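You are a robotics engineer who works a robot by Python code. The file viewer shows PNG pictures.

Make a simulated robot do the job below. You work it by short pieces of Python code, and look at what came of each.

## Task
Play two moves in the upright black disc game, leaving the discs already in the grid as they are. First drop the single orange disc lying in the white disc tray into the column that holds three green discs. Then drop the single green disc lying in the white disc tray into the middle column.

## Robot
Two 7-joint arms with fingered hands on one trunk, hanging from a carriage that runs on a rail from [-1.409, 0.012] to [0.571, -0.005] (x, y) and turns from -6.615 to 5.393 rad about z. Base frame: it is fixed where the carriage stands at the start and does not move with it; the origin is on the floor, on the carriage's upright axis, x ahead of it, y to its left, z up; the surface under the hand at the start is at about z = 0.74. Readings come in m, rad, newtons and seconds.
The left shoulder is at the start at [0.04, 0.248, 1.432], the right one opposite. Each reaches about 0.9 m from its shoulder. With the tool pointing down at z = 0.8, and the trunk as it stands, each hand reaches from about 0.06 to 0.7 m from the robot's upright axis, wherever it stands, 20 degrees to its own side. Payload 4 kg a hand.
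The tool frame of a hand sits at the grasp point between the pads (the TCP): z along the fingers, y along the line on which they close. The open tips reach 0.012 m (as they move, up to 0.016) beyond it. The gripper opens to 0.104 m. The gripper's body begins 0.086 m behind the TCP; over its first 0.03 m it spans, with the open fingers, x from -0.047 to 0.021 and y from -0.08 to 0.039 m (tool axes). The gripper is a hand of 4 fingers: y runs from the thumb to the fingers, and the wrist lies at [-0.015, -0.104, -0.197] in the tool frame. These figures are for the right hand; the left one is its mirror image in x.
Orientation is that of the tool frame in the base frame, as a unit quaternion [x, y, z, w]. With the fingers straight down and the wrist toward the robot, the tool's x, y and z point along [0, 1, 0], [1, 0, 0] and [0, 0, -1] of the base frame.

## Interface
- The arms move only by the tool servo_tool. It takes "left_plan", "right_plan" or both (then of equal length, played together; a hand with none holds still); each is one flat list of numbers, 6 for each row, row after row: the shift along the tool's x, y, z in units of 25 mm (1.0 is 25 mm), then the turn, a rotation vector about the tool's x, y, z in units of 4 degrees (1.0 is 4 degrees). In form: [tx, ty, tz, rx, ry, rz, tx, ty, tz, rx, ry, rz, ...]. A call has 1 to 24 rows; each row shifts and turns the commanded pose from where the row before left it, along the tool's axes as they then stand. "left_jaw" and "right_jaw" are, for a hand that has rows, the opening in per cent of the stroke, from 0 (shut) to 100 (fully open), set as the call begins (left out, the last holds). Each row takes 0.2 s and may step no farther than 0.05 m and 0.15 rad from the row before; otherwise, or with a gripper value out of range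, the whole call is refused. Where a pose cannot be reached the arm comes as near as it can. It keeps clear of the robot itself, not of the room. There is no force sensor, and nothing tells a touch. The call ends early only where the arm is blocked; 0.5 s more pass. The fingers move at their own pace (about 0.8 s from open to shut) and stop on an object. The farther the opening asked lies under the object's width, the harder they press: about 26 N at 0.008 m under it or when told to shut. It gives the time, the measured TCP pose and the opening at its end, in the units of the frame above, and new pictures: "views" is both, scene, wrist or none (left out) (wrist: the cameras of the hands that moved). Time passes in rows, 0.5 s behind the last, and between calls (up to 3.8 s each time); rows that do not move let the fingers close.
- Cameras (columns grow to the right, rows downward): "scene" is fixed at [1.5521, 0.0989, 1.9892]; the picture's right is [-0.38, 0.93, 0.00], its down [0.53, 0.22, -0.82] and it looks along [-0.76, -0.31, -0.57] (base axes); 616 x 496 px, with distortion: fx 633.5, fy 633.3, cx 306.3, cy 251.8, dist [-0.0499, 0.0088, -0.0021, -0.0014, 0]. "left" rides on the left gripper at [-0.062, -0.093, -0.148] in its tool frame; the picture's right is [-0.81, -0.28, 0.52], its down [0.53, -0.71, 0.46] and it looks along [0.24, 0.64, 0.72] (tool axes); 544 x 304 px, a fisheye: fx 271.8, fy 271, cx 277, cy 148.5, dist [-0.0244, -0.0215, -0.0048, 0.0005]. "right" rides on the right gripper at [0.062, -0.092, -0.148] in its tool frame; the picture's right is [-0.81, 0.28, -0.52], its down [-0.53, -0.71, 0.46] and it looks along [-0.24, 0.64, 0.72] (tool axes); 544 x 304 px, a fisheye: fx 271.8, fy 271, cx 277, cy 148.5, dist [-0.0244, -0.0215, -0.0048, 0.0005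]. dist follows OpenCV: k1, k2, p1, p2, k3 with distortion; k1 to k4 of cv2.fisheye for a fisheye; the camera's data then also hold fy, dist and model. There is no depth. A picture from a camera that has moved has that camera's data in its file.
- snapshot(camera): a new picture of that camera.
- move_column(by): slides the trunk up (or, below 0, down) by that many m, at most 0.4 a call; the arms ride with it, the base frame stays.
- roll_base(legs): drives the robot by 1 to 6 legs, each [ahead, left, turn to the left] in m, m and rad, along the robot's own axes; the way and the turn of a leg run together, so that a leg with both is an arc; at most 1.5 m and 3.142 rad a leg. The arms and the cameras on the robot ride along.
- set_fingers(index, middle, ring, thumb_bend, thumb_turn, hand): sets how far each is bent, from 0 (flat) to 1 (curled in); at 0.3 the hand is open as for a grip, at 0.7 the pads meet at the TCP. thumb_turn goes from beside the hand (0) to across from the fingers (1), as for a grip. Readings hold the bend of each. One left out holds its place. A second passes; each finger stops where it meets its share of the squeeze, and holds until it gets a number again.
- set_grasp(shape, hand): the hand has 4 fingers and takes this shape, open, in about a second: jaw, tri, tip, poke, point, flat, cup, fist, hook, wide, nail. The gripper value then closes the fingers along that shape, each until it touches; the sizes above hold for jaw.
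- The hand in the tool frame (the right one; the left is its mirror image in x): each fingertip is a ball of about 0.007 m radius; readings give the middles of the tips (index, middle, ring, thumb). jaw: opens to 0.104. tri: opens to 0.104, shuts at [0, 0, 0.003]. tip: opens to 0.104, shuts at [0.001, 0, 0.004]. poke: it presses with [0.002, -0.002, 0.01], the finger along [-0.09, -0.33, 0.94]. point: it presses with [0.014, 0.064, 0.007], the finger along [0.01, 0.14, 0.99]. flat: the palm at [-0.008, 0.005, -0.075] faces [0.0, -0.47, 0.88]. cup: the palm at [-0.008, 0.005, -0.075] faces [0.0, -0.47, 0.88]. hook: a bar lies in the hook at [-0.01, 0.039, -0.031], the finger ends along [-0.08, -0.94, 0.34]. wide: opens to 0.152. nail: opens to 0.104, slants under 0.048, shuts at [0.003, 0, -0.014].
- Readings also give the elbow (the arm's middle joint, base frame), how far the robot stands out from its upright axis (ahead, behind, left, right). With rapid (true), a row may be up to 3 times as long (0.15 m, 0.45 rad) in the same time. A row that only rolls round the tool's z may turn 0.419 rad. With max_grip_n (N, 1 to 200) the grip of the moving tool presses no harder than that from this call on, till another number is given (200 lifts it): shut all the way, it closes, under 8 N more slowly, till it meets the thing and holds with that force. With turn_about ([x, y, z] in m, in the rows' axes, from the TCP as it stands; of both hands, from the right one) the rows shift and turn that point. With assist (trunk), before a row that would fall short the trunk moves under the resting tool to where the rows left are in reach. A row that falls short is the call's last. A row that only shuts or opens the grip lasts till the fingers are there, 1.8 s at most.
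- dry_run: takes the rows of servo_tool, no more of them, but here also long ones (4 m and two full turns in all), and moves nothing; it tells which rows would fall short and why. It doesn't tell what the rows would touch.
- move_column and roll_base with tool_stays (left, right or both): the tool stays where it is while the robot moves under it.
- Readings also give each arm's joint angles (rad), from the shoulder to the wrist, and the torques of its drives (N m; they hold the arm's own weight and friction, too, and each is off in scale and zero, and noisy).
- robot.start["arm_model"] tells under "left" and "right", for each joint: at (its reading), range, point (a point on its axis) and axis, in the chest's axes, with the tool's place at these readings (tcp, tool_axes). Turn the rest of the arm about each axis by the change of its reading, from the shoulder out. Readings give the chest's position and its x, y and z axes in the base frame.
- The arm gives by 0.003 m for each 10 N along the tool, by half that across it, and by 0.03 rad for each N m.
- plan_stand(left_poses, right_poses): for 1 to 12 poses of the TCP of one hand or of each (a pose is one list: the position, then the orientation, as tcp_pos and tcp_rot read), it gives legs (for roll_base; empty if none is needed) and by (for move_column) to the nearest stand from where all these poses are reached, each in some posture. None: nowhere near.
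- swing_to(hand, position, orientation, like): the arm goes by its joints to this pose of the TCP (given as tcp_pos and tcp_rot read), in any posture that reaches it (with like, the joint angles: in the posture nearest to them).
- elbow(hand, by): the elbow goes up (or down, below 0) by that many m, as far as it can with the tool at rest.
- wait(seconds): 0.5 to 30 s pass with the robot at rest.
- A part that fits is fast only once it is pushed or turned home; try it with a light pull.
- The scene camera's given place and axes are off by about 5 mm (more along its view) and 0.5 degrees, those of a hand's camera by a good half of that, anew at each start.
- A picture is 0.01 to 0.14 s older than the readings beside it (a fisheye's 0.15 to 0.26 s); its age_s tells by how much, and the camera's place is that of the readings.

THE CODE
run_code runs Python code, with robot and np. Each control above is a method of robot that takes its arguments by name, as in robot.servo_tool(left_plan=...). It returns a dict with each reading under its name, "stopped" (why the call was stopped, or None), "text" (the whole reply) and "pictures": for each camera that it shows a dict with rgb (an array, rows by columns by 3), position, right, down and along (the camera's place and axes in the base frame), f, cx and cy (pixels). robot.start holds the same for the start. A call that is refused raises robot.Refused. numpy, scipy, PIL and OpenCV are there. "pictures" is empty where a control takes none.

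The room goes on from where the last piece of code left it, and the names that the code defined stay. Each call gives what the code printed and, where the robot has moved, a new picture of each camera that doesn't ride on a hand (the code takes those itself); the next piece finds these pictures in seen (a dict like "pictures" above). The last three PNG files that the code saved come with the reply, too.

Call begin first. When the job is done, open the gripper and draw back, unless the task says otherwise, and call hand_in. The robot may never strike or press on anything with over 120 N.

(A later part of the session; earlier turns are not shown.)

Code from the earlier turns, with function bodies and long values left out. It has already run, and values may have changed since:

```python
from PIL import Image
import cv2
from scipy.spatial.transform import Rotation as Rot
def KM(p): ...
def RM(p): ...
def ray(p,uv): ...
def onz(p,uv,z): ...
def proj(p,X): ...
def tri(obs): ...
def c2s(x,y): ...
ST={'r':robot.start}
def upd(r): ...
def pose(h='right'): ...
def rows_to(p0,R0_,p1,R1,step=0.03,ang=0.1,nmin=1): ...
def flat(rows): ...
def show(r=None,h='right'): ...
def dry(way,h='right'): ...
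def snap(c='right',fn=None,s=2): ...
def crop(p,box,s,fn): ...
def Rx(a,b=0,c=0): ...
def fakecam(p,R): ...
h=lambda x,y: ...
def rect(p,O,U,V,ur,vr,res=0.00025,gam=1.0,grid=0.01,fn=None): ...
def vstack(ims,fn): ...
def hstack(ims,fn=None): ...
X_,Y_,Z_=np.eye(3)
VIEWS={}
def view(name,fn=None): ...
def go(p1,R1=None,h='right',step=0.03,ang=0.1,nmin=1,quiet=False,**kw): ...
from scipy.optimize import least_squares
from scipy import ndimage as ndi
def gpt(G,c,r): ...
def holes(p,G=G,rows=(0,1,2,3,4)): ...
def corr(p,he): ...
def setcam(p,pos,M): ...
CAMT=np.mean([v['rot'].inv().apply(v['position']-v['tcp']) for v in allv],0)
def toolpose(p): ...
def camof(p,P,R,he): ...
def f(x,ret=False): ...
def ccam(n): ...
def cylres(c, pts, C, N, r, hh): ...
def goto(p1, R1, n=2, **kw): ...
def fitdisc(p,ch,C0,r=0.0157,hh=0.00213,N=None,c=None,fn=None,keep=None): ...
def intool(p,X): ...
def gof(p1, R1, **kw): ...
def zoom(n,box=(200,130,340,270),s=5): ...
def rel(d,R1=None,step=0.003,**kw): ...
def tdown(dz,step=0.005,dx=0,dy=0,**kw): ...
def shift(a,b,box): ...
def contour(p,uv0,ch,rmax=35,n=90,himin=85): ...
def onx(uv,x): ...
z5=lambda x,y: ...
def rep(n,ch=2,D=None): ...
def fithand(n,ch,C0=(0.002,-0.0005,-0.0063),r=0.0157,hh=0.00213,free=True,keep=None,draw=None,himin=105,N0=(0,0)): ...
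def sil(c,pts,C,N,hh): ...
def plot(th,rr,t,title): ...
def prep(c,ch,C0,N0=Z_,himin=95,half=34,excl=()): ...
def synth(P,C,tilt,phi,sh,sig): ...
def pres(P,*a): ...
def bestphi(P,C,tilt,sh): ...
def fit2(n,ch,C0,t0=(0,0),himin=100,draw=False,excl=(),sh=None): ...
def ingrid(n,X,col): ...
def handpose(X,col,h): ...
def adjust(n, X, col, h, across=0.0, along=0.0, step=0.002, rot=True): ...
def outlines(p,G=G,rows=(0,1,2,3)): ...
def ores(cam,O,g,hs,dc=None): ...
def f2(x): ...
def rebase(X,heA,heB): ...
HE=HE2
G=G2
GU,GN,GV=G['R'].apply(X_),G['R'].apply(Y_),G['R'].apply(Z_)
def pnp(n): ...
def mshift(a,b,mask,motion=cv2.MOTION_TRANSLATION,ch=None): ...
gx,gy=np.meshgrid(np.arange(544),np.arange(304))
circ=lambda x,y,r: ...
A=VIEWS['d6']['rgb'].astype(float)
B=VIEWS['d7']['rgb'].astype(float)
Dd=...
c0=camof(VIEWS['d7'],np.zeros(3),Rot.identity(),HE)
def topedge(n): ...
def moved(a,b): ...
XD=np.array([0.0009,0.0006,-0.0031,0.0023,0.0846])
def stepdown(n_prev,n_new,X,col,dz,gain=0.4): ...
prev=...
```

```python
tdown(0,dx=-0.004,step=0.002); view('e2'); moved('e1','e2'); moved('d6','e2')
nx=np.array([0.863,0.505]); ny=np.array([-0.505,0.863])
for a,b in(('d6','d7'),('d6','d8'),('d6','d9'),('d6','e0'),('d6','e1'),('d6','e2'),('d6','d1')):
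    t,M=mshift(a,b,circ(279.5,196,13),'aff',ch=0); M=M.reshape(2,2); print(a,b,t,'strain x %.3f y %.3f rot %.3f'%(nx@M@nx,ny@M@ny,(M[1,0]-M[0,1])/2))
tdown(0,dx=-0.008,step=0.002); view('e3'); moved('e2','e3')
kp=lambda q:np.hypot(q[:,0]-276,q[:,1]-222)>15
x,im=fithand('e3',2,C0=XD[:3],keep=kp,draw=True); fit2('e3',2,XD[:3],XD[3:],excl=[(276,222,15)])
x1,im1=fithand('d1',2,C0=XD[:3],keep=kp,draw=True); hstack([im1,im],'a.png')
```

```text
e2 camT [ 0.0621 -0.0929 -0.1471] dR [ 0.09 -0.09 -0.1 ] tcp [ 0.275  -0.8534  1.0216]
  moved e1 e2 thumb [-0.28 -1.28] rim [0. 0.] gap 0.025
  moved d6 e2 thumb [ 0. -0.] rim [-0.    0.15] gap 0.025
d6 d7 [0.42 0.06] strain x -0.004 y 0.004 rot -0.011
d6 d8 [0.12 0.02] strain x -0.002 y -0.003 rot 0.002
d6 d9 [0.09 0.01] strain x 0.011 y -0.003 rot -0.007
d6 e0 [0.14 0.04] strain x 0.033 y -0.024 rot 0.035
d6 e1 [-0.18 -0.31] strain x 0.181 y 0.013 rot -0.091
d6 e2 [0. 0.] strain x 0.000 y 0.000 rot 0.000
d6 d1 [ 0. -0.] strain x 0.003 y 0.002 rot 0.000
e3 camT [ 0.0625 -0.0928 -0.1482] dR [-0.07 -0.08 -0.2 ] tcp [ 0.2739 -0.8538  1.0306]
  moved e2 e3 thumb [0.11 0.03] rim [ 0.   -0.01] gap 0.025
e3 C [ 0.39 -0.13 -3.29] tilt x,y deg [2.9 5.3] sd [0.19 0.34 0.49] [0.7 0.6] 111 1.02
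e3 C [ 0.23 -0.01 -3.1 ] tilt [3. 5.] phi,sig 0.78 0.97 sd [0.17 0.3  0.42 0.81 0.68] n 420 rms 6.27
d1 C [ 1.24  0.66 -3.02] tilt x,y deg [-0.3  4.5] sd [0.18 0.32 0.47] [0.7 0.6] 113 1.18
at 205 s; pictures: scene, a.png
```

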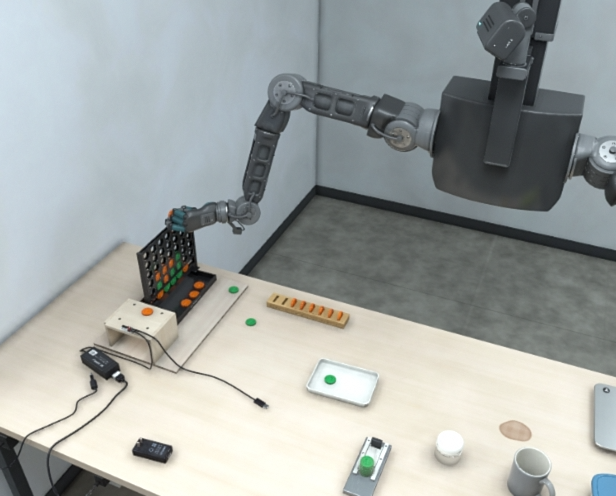

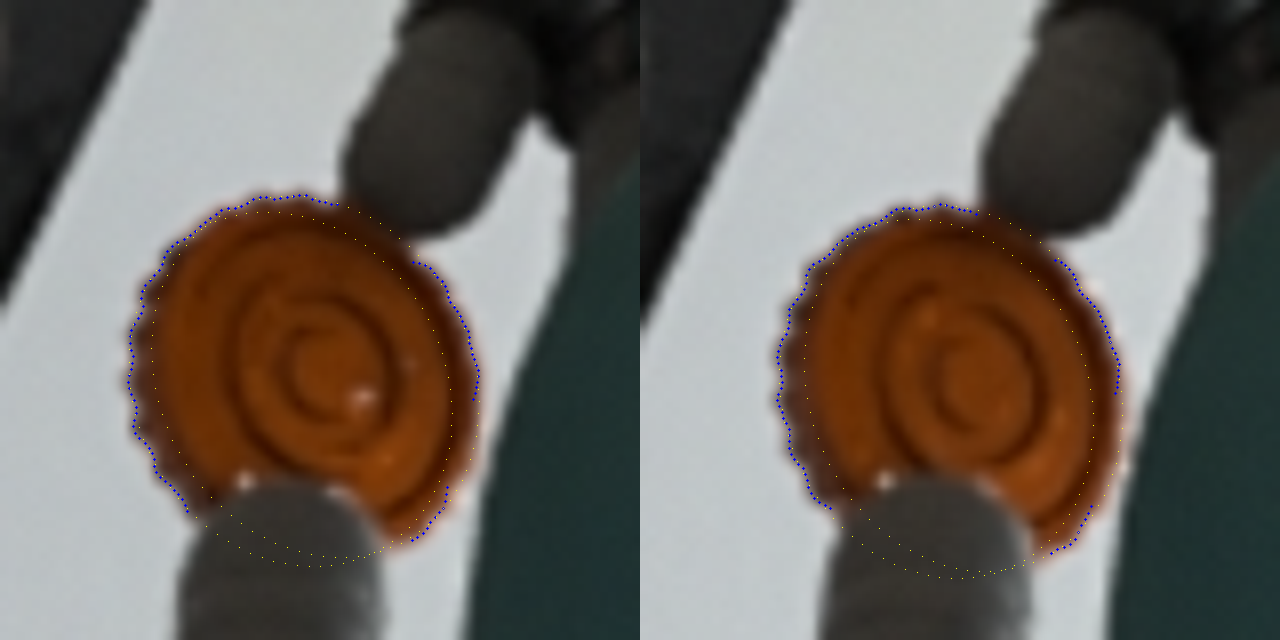

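```python
XD=np.array([0.00178,-0.0022,-0.0065,0.055,0.093])
def rimshift(a,b):
    t=mshift(a,b,circ(268,226,9)|circ(284,230,6))[0]; r_=mshift(a,b,(circ(293,185,6)|circ(297,200,6)|circ(294,213,5)))[0]
    return t,r_
def diffim(a,b,box=(240,150,320,250),s=6):
    A=VIEWS[a]['rgb'].astype(float); B=VIEWS[b]['rgb'].astype(float)
    Dd=dict(VIEWS[b],rgb=np.clip(128+3*(B-A*(B[150:300,330:420].mean()/A[150:300,330:420].mean())),0,255).astype(np.uint8))
    return hstack([zoom(a,box,s),zoom(b,box,s),zoom(Dd,box,s)])
adjust('e3',XD,-1,0.007); view('f0'); moved('e3','f0')
stepdown('f0','f1',XD,-1,0.002,gain=0.6); moved('e3','f1')
stepdown('f1','f2',XD,-1,0.002,gain=0.6); moved('e3','f2')
ingrid('f2',XD,-1); diffim('e3','f2').save('a.png')
```

```text
pnp 396 corr [ 0.4 -0.7 -0.4 -0.1 -0.3 -0.2] rms 0.45
  disc off slot: along -2.34 across 3.77 bottom above top 10.73 mm; yaw 0.7 lean -3.1 deg
f0 camT [ 0.0635 -0.0926 -0.1484] dR [-0.12 -0.03 -0.18] tcp [ 0.2752 -0.8577  1.0261]
  moved e3 f0 thumb [-0.09 -0.05] rim [ 0. -0.] gap 0.025
  pnp 359 corr [ 1.  -0.4  0.3  0.1  0.4  1.7] rms 0.49
  disc off slot: along -0.30 across 0.13 bottom above top 6.06 mm; yaw 0.1 lean -0.0 deg
f1 camT [ 0.0609 -0.0923 -0.1481] dR [-0.09 -0.11 -0.14] tcp [ 0.2763 -0.8584  1.0246]
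  moved e3 f1 thumb [-0.71 -6.07] rim [0. 0.] gap 0.0247
  pnp 358 corr [ 0.2 -0.5 -0.7  1.   0.6  1.9] rms 0.47
  disc off slot: along 0.03 across -0.76 bottom above top 4.98 mm; yaw 0.1 lean -0.0 deg
f2 camT [ 0.0621 -0.0932 -0.1485] dR [-0.16  0.05 -0.26] tcp [ 0.2756 -0.857   1.0221]
  moved e3 f2 thumb [-0.79 -6.55] rim [-0.49 -0.1 ] gap 0.0247
  pnp 357 corr [ 0.9 -1.2 -0.1 -0.4 -0.1  1.6] rms 0.49
  disc off slot: along -0.32 across 0.10 bottom above top 2.30 mm; yaw 0.1 lean -0.0 deg
at 209 s; pictures: scene, a.png
```

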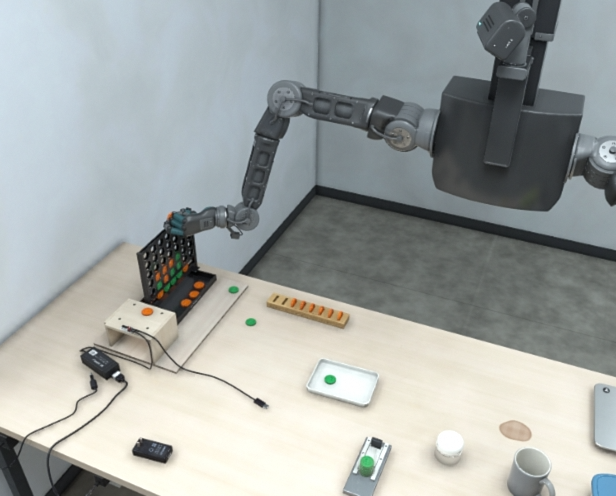

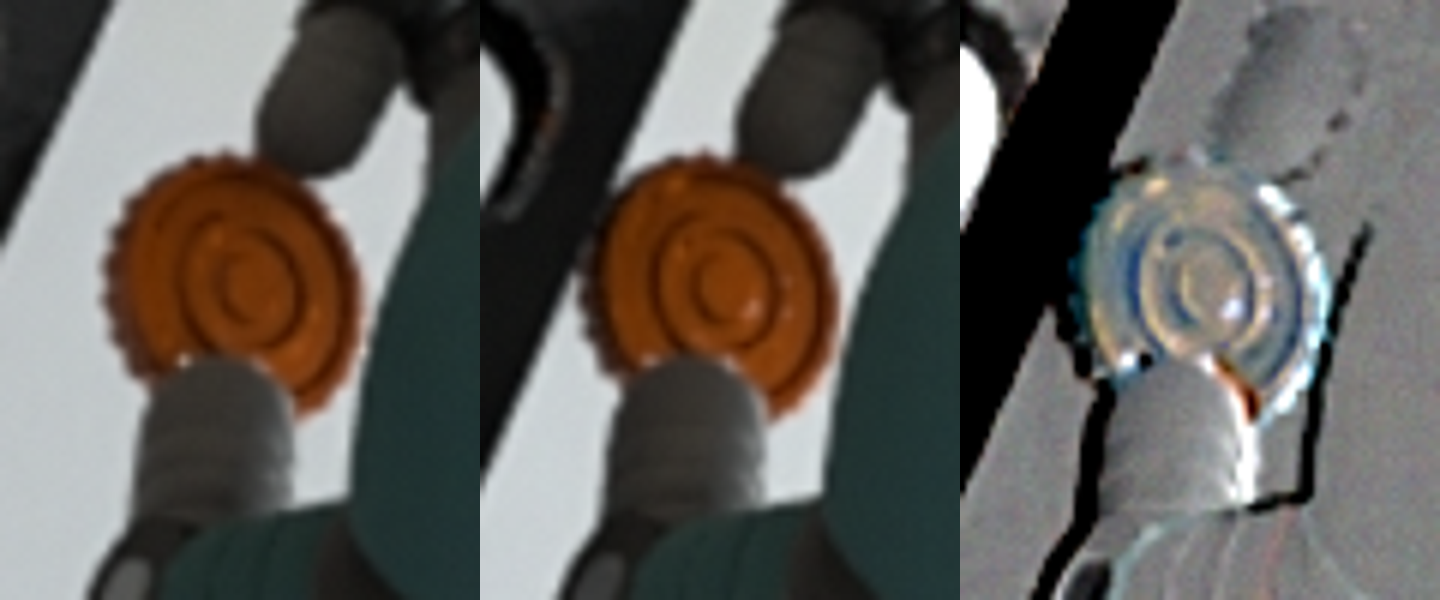

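```python
kp2=lambda q:(np.hypot(q[:,0]-276,q[:,1]-222)>15)
ims=[]
for n in('f0','f1'):
    x,im=fithand(n,2,C0=(0.001,0,-0.003),keep=kp2,draw=True); ims.append(im); fit2(n,2,x[:3],x[3:],excl=[(276,222,15)])
hstack(ims,'a.png')
for n in('d1','d6','d7','d9','e1','e3','f0','f1','f2'): print(n,VIEWS[n]['tips'][0]*1000,VIEWS[n]['tips'][3]*1000)
```

```text
f0 C [ 0.33  0.01 -3.26] tilt x,y deg [2.6 4.7] sd [0.19 0.33 0.48] [0.7 0.6] 109 1.03
f0 C [ 0.2   0.16 -3.04] tilt [2.7 4.2] phi,sig 0.9 0.94 sd [0.19 0.35 0.5  0.83 0.78] n 391 rms 6.28
f1 C [ 0.49  0.19 -2.44] tilt x,y deg [3.1 6. ] sd [0.21 0.36 0.53] [0.8 0.7] 106 1.09
f1 C [ 0.28  0.61 -1.76] tilt [2.  5.7] phi,sig 6.2 0.94 sd [0.17 0.3  0.44 1.19 0.8 ] n 280 rms 5.99
d1 [  2.3  20.6 -12.4] [  1.8 -21.1 -14.1]
d6 [  2.3  20.6 -12.4] [  1.8 -21.1 -14.1]
d7 [  2.3  20.6 -12.4] [  1.1 -22.3 -14. ]
d9 [  2.3  20.6 -12.4] [  1.1 -22.3 -14. ]
e1 [  2.3  20.6 -12.4] [  1.5 -22.3 -14.7]
e3 [  2.3  20.6 -12.4] [  1.5 -22.3 -14.7]
f0 [  2.3  20.6 -12.4] [  1.5 -22.3 -14.7]
f1 [  2.2  19.4 -13.7] [  2.6 -22.6 -13.8]
f2 [  2.2  19.4 -13.7] [  2.6 -22.6 -13.8]
at 209 s; pictures: a.png
```

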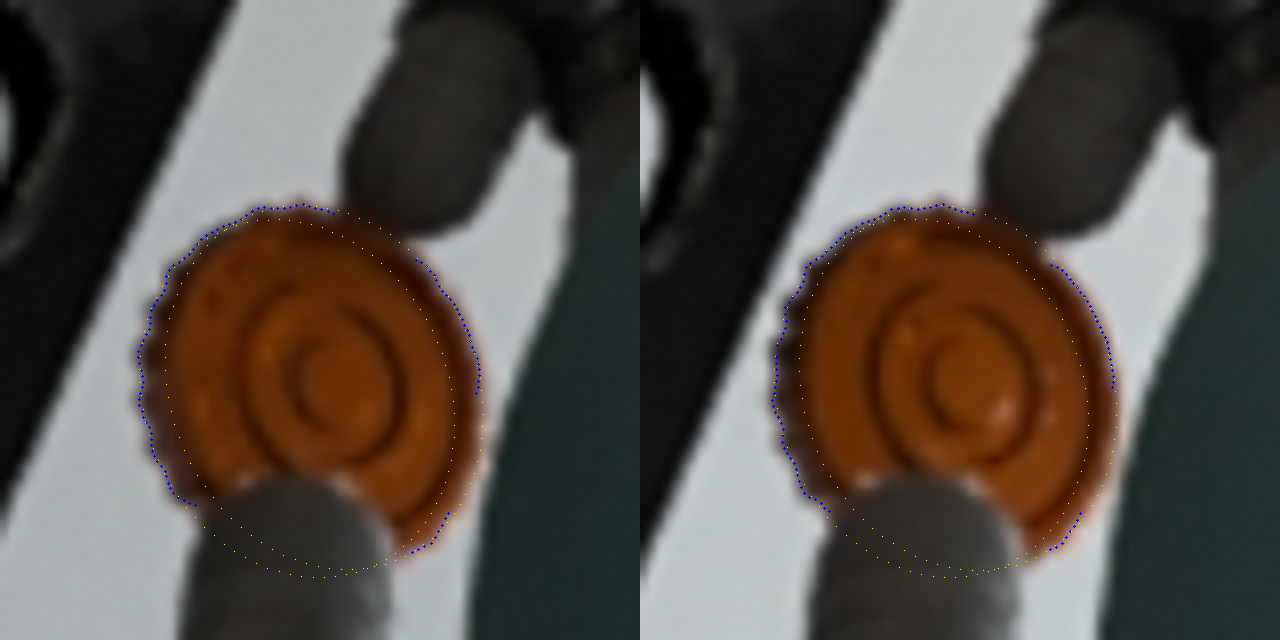

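```python
XD=np.array([0.0017,-0.0017,-0.0055,0.048,0.098])
def topshift(a,b,ch=2):
    # shift of the disc's upper outline (hidden by neither grid nor fingers), in px along image x
    out=[]
    for n in(a,b):
        g=VIEWS[n]['rgb'][...,ch].astype(np.float32); xs=np.arange(286,304,0.05); r_=[]
        for y in range(184,200):
            v=ndi.map_coordinates(g,[np.full(len(xs),y),xs],order=1); hi=v.max(); r_.append(xs[np.argmax(v>(hi+v[:40].mean())/2)])
        out.append(np.mean(r_))
    return round(out[1]-out[0],2)
prev='f2'
for i in range(4):
    n='f%d'%(3+i); stepdown(prev,n,XD,-1,0.0015,gain=0.5); m=topshift('f2',n); prev=n; print('  top shift px',m,'gap',ST['r']['right_finger_gap'])
    if abs(m)>0.7: break
ingrid(prev,XD,-1); diffim('f2',prev).save('a.png')
```

```text
pnp 357 corr [ 0.9 -1.2 -0.1 -0.4 -0.1  1.6] rms 0.49
  disc off slot: along 0.09 across -0.94 bottom above top 2.43 mm; yaw 0.4 lean 0.4 deg
f3 camT [ 0.0634 -0.0943 -0.1479] dR [-0.14  0.01 -0.09] tcp [ 0.2785 -0.8574  1.0221]
  top shift px 0.06 gap 0.0245
  pnp 359 corr [-0.5 -0.1 -0.6  0.2  1.1  1.6] rms 0.49
  disc off slot: along 1.04 across -0.58 bottom above top 1.40 mm; yaw 0.4 lean 0.3 deg
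f4 camT [ 0.0637 -0.0938 -0.1466] dR [-0.17 -0.03 -0.22] tcp [ 0.277  -0.8559  1.0211]
  top shift px 0.07 gap 0.0245
  pnp 358 corr [ 0.3 -0.1 -0.8  0.   0.2  1.2] rms 0.46
  disc off slot: along 0.62 across 0.33 bottom above top 0.04 mm; yaw 0.4 lean 0.4 deg
f5 camT [ 0.0619 -0.0914 -0.1481] dR [-0.13 -0.06 -0.2 ] tcp [ 0.2752 -0.8566  1.0188]
  top shift px 0.05 gap 0.0245
  pnp 358 corr [-0.1 -0.5 -1.5  0.5  0.4  1.7] rms 0.49
  disc off slot: along -0.44 across -0.12 bottom above top -2.12 mm; yaw 0.4 lean 0.4 deg
f6 camT [ 0.0623 -0.0922 -0.1505] dR [-0.13 -0.08 -0.02] tcp [ 0.2755 -0.8577  1.0174]
  top shift px 0.2 gap 0.0244
  pnp 359 corr [-0.  -0.6 -0.9  1.   1.5  1.5] rms 0.5
  disc off slot: along -0.38 across -0.07 bottom above top -3.08 mm; yaw 0.4 lean 0.3 deg
at 214 s; pictures: scene, a.png
```

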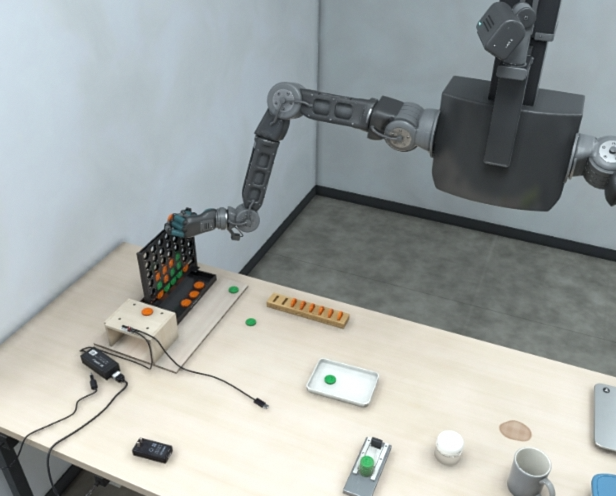

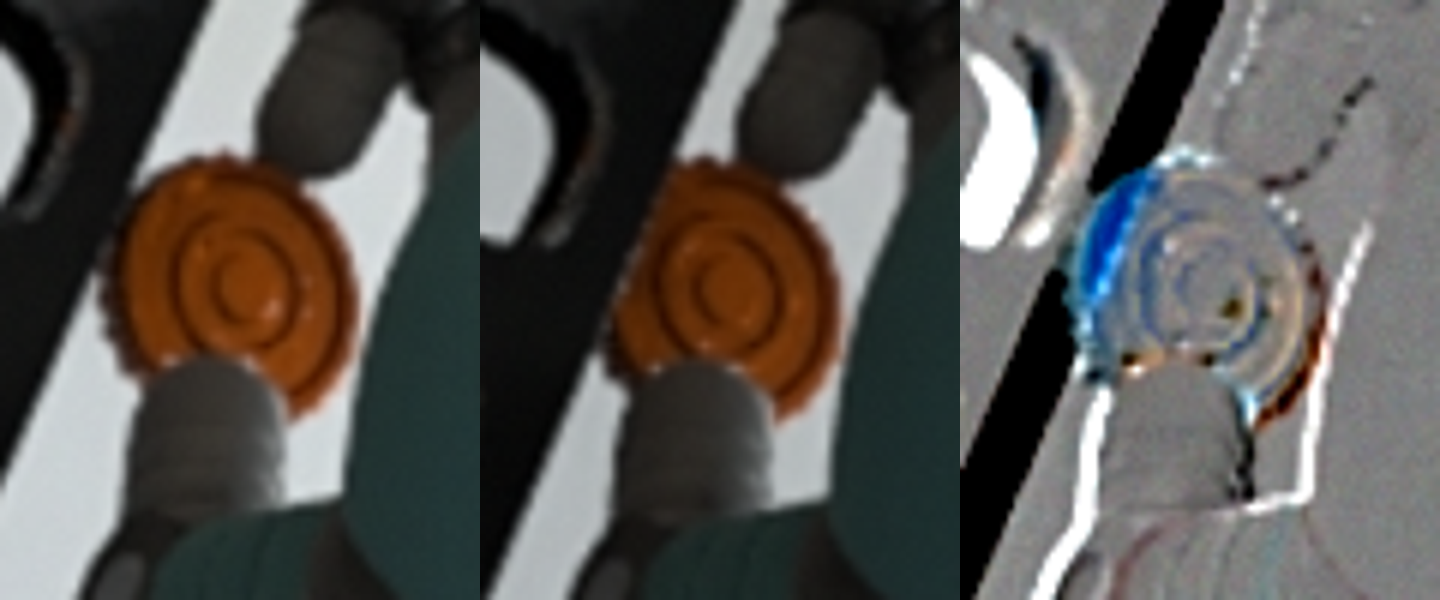

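```python
for i in range(3):
    n='f%d'%(7+i); stepdown(prev,n,XD,-1,0.0013,gain=0.4); m=topshift('f2',n); prev=n; print('  top shift px',m,'gap',ST['r']['right_finger_gap'],ST['r']['right_joint torques'])
    if abs(m)>0.8: break
ingrid(prev,XD,-1); diffim('f6',prev).save('a.png')
Image.fromarray(VIEWS[prev]['rgb']).resize((1088,608),Image.LANCZOS).save('b.png')
```

```text
pnp 359 corr [-0.  -0.6 -0.9  1.   1.5  1.5] rms 0.5
  disc off slot: along -0.38 across -0.07 bottom above top -3.08 mm; yaw 0.4 lean 0.3 deg
f7 camT [ 0.0626 -0.0931 -0.1485] dR [-0.13 -0.04 -0.13] tcp [ 0.2761 -0.8569  1.0156]
  top shift px 0.19 gap 0.0244 [4.75, 26.69, 2.74, -2.78, -0.22, -1.27, -0.11]
  pnp 360 corr [-0.1 -0.4  0.   0.   0.7  1.6] rms 0.48
  disc off slot: along -0.36 across -0.01 bottom above top -4.09 mm; yaw 0.4 lean 0.4 deg
f8 camT [ 0.0634 -0.0927 -0.1499] dR [-0.11  0.05 -0.19] tcp [ 0.2756 -0.8582  1.0153]
  top shift px -0.31 gap 0.0244 [4.48, 26.71, 2.97, -3.31, -0.24, -1.25, -0.13]
  pnp 359 corr [ 0.6 -0.5 -0.3 -0.2  0.4  1.7] rms 0.5
  disc off slot: along 0.00 across -0.77 bottom above top -5.22 mm; yaw 0.4 lean 0.3 deg
f9 camT [ 0.0615 -0.0918 -0.1475] dR [-0.11 -0.01 -0.13] tcp [ 0.2762 -0.8572  1.0129]
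  top shift px 0.06 gap 0.0244 [4.31, 25.61, 2.68, -2.99, -0.14, -0.85, -0.09]
  pnp 359 corr [-0.5 -0.2  0.1  0.7  0.7  1.6] rms 0.45
  disc off slot: along -0.14 across -0.73 bottom above top -6.23 mm; yaw 0.4 lean 0.3 deg
at 218 s; pictures: scene, a.png, b.png
```

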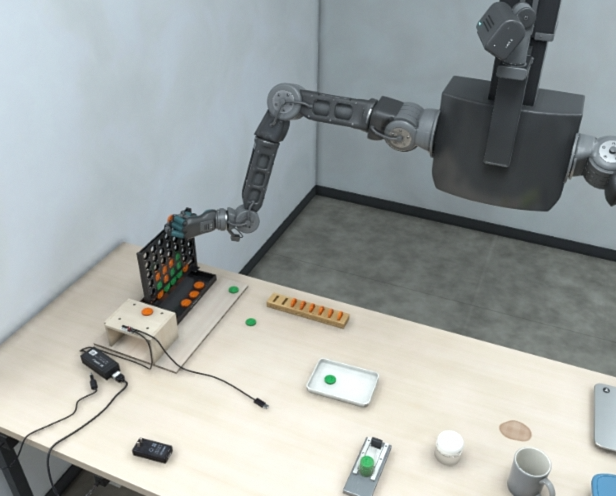

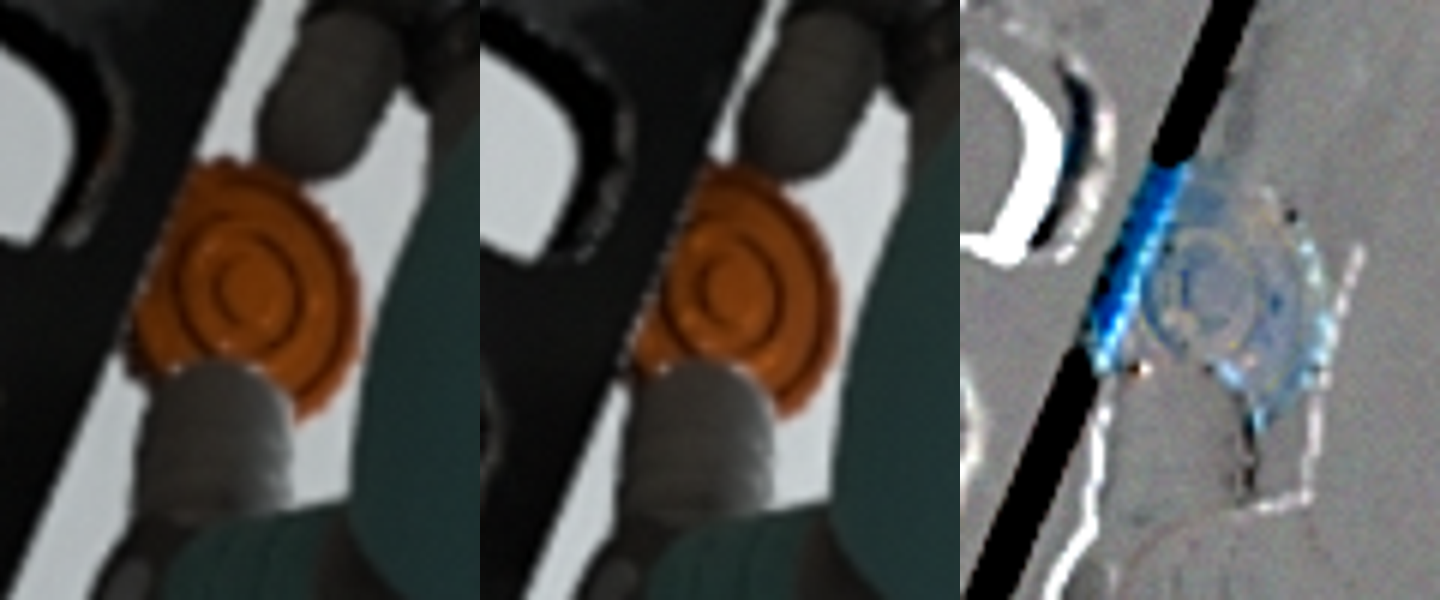

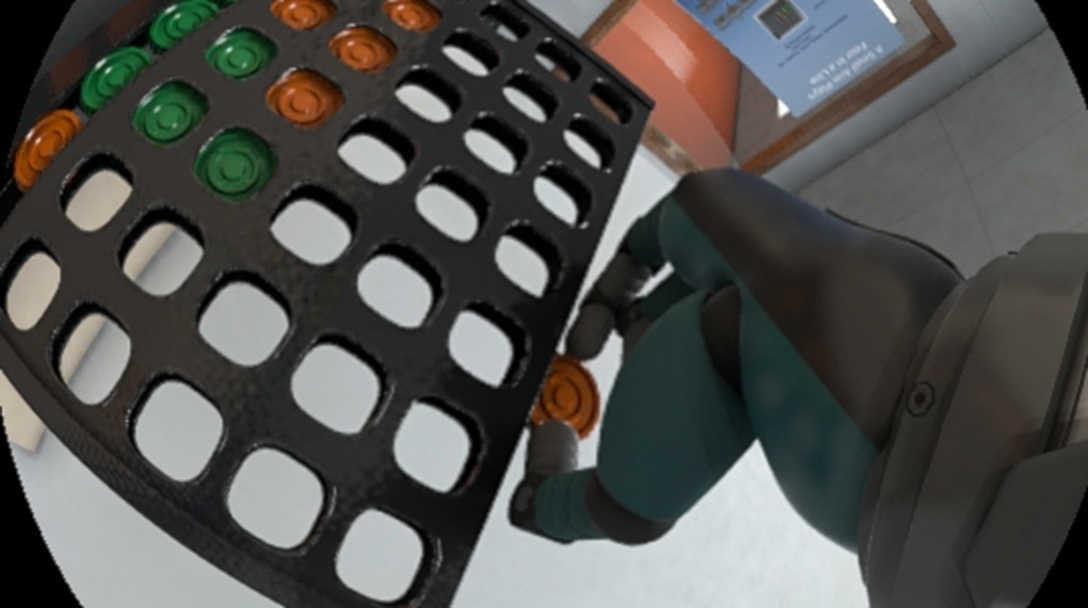

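```python
tdown(0,dx=-0.0007); print(ST['r']['right_joint torques'],ST['r']['right_finger_gap'])
r=upd(robot.servo_tool(right_plan=[0]*30,right_jaw=44)); print(r['right_finger_gap'],r['right_joint torques'])
view('f10','a.png')
```

```text
[3.93, 26.64, 2.73, -2.86, -0.15, -1.07, -0.09] 0.0244
0.0449 [4.36, 27.09, 2.97, -3.21, -0.19, -1.27, -0.13]
f10 camT [ 0.0615 -0.0918 -0.1475] dR [-0.12 -0.03 -0.14] tcp [ 0.2762 -0.8572  1.0129]
at 221 s; pictures: scene, a.png
```

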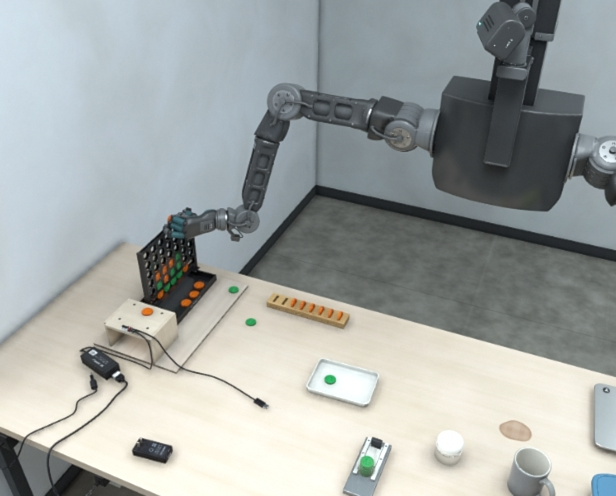

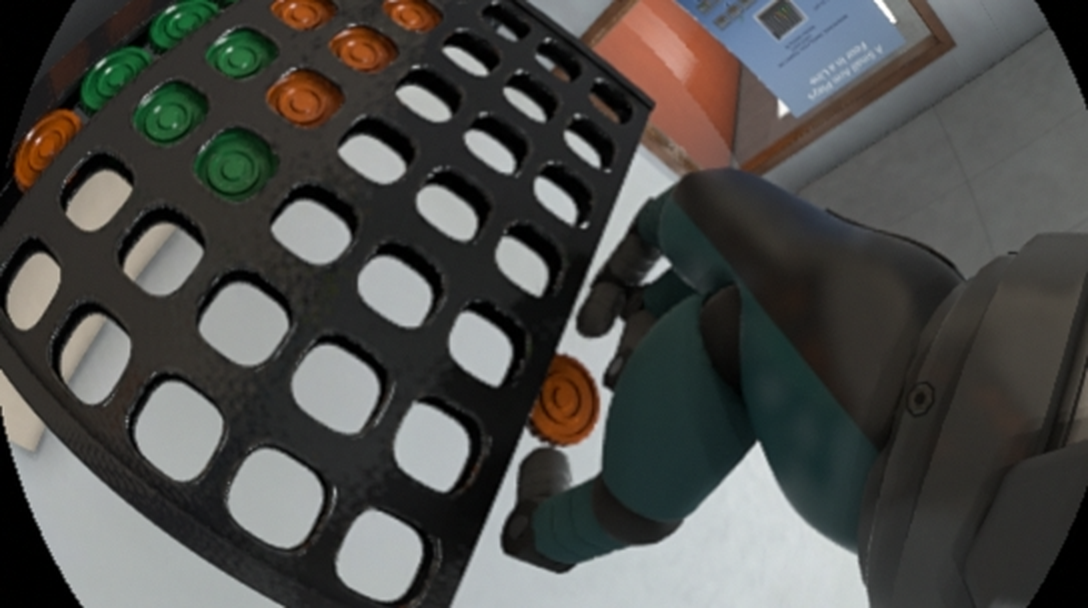

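```python
view('f11'); diffim('f9','f11',(245,155,320,245),7).save('a.png')
x,im=fithand('f11',2,C0=(0.001,0,-0.003),draw=True,N0=(0.05,0.1)); im.save('b.png')
ingrid('f11',x,-1)
s1=snap('scene'); Image.fromarray(s1['rgb']).crop((135,190,225,280)).resize((900,900),Image.BICUBIC).save('c.png')
```

```text
f11 camT [ 0.0615 -0.0918 -0.1475] dR [-0.12 -0.03 -0.14] tcp [ 0.2762 -0.8572  1.0129]
f11 C [-1.45  0.97 -0.73] tilt x,y deg [8.6 5.9] sd [0.28 0.3  0.47] [0.7 0.5] 99 1.0
  pnp 360 corr [-0.5 -0.2 -0.   0.6  0.8  1.8] rms 0.45
  disc off slot: along 2.11 across -5.51 bottom above top -2.90 mm; yaw 0.6 lean -5.5 deg
at 221 s; pictures: scene, a.png, b.png, c.png
```

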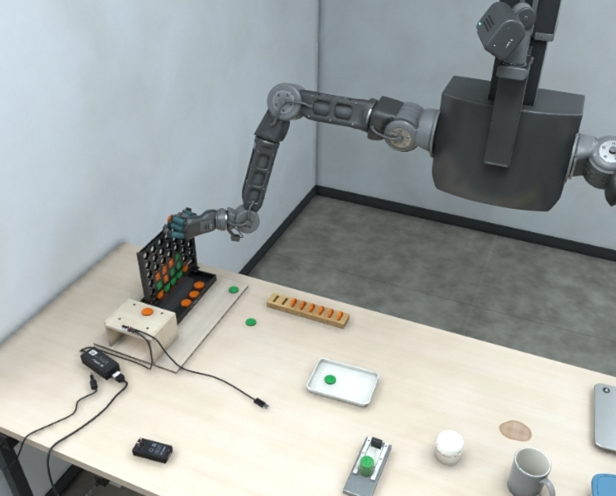

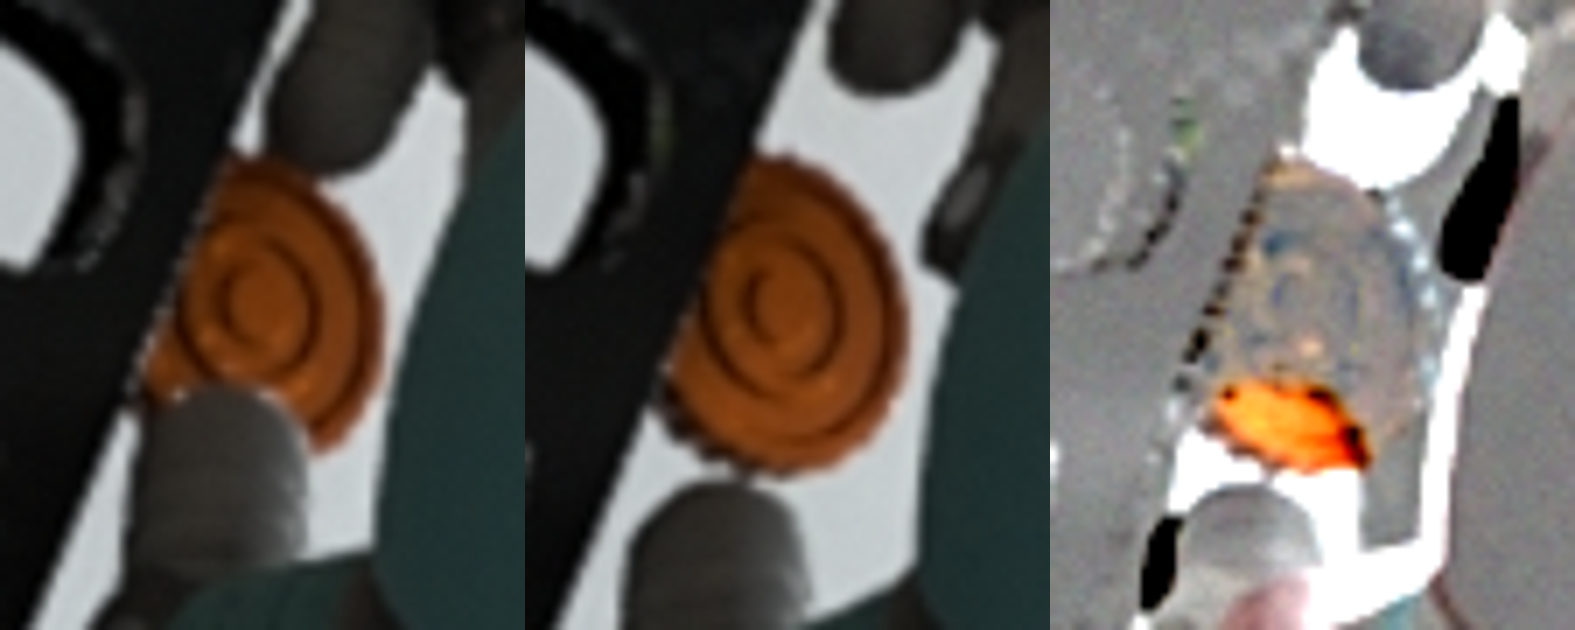

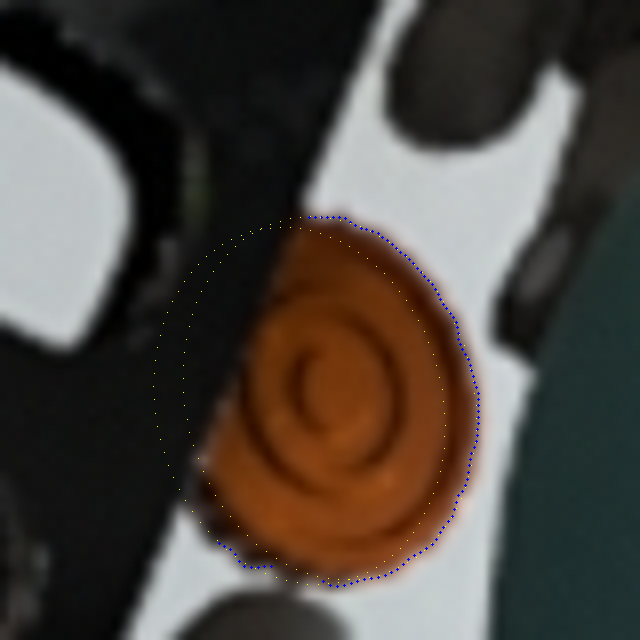

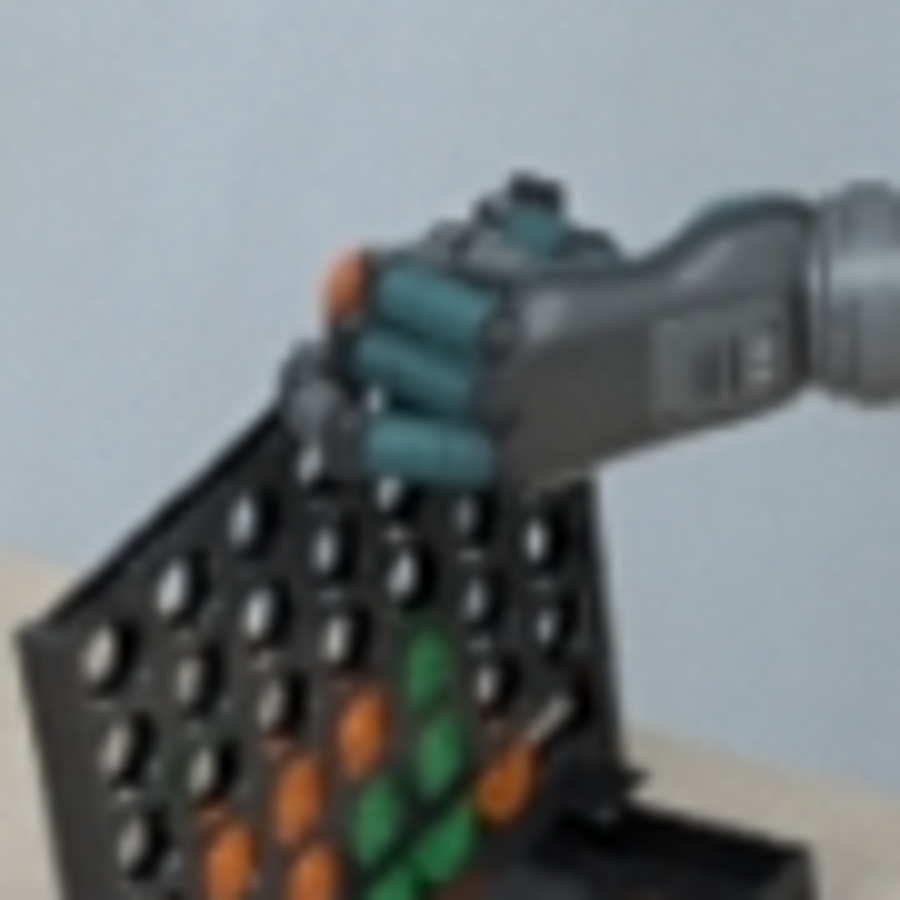

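```python
tdown(-0.003,dx=-0.002); tdown(-0.04,step=0.008); view('w0','a.png')
go([0.30,-0.79,1.08],Rx(-65),step=0.015,ang=0.06); view('w1','b.png')
go([0.30,-0.86,1.13],Rx(-35),step=0.015,ang=0.06); view('w2','c.png')
```

```text
w0 camT [ 0.0608 -0.0938 -0.1472] dR [-0.16 -0.12 -0.17] tcp [ 0.2796 -0.8131  1.0136]
t 226.1 pos [ 0.2999 -0.7903  1.0792] rot(vs down, deg) [-64.77   0.34   0.09] gap 0.045 q [-0.037, 2.218, -1.117, 1.976, -0.335, -0.84, 1.614] elbow [0.0583, -0.5242, 1.4878]
w1 camT [ 0.0618 -0.0922 -0.1496] dR [ 0.1   0.06 -0.04] tcp [ 0.3001 -0.7906  1.0795]
t 228.9 pos [ 0.3004 -0.8606  1.13  ] rot(vs down, deg) [-35.08  -0.16   0.33] gap 0.045 q [0.469, 2.168, -1.215, 1.511, -0.583, 0.197, 1.906] elbow [-0.0241, -0.5318, 1.462]
w2 camT [ 0.0643 -0.0922 -0.1484] dR [ 0.01 -0.08 -0.11] tcp [ 0.3003 -0.861   1.1304]
at 229 s; pictures: scene, a.png, b.png, c.png
```

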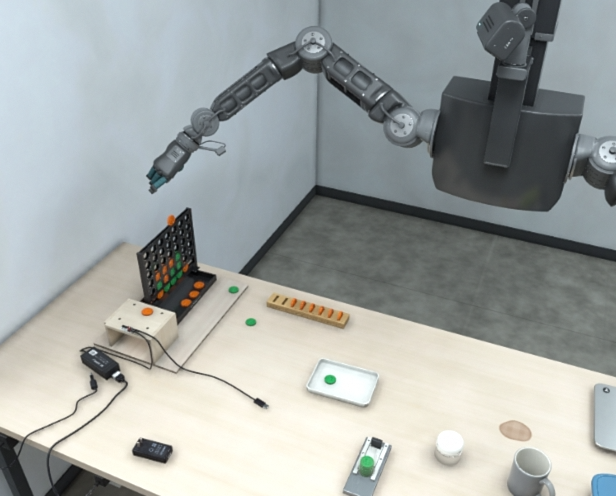

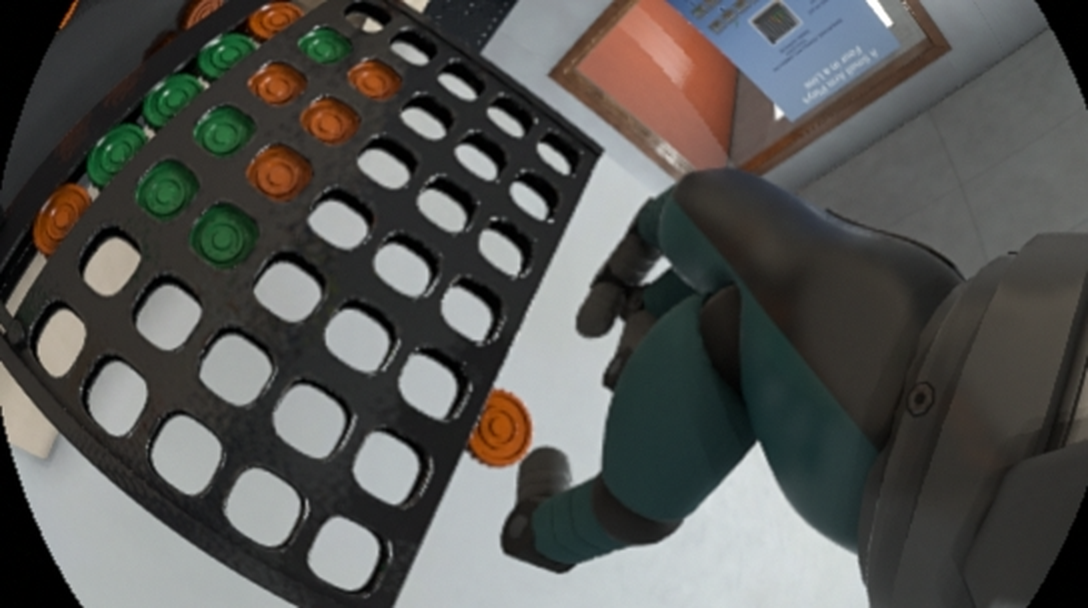

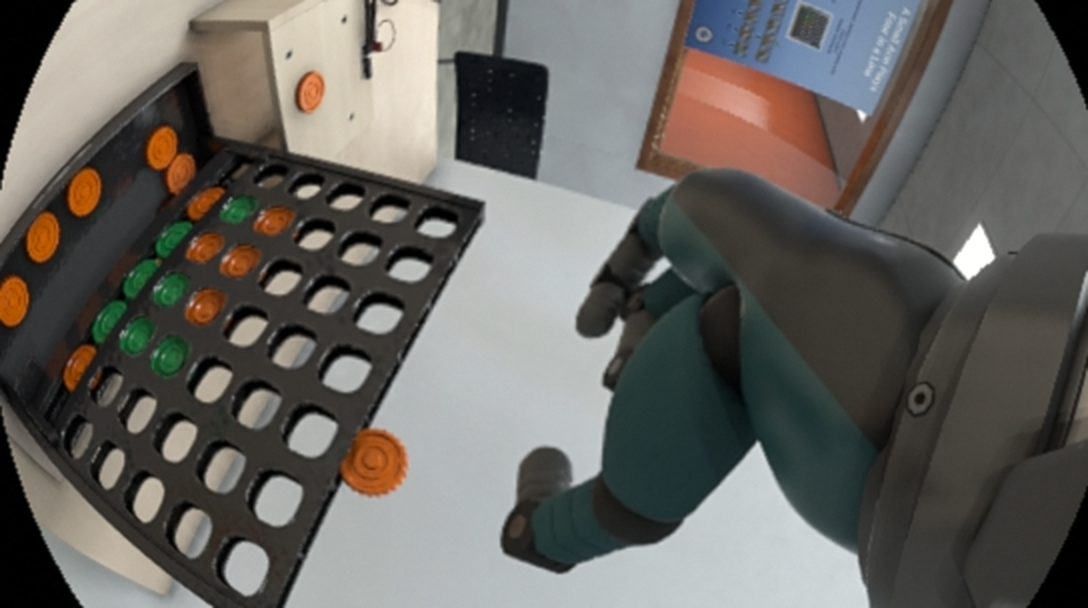

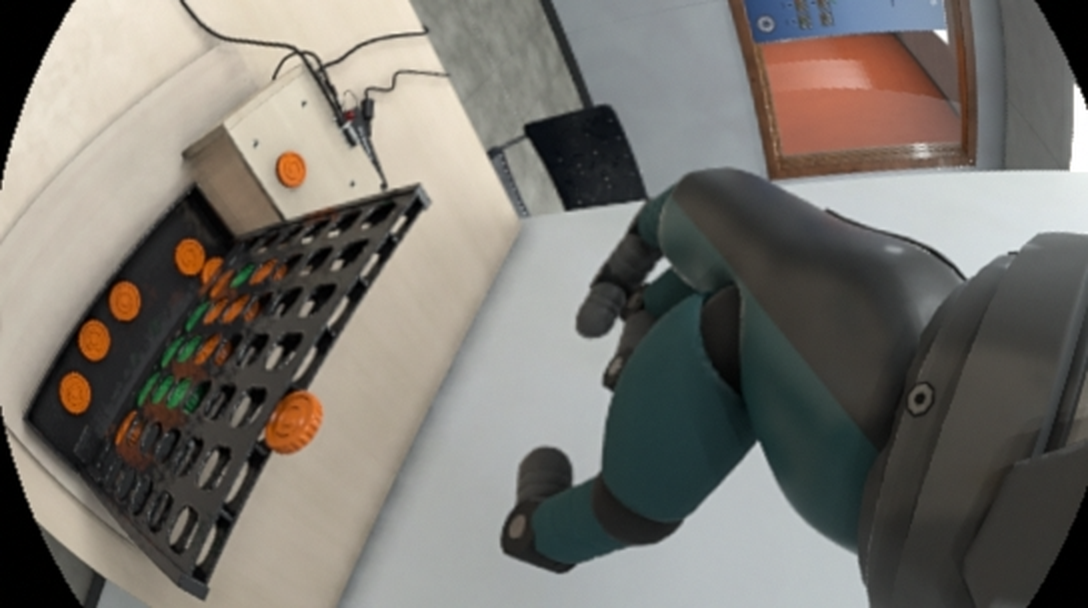

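```python
R=Rx(-22); C=np.array([0.19,-0.85,1.20]); p=C-R.apply(CAMT); print(p)
r=dry([([0.29,-0.93,1.12],Rx(-25)),(p,R)])
if 'every row' in r['text']:
    go([0.29,-0.93,1.12],Rx(-25),step=0.015,ang=0.06); go(p,R,step=0.012,ang=0.05); view('w3','a.png')
    vstack([rect(ccam('w3'),[0,0,z],X_,Y_,(0.22,0.34),(-0.87,-0.83),res=0.0001,gam=0.6) for z in(1.0015,1.015)],'b.png')
```

```text
[ 0.2827 -0.9631  1.0854]
2 every row is in reach
right fingertips at the last pose, as now bent (base frame): [[0.312, -0.956, 1.098], [0.278, -0.953, 1.132], [0.275, -0.965, 1.145], [0.251, -0.956, 1.097]]
t 230.9 pos [ 0.2885 -0.9277  1.119 ] rot(vs down, deg) [-24.83   0.    -0.08] gap 0.045 q [0.602, 1.895, -1.183, 0.962, -0.508, 0.654, 1.742] elbow [0.0057, -0.5658, 1.3813]
t 232.3 pos [ 0.2821 -0.9627  1.0866] rot(vs down, deg) [-21.86   0.    -0.16] gap 0.045 q [0.618, 1.616, -1.005, 0.489, -0.639, 0.897, 1.634] elbow [0.061, -0.573, 1.3125]
w3 camT [ 0.0619 -0.0912 -0.1474] dR [ 0.06  0.07 -0.05] tcp [ 0.2822 -0.9628  1.0868]
at 233 s; pictures: scene, a.png, b.png
```

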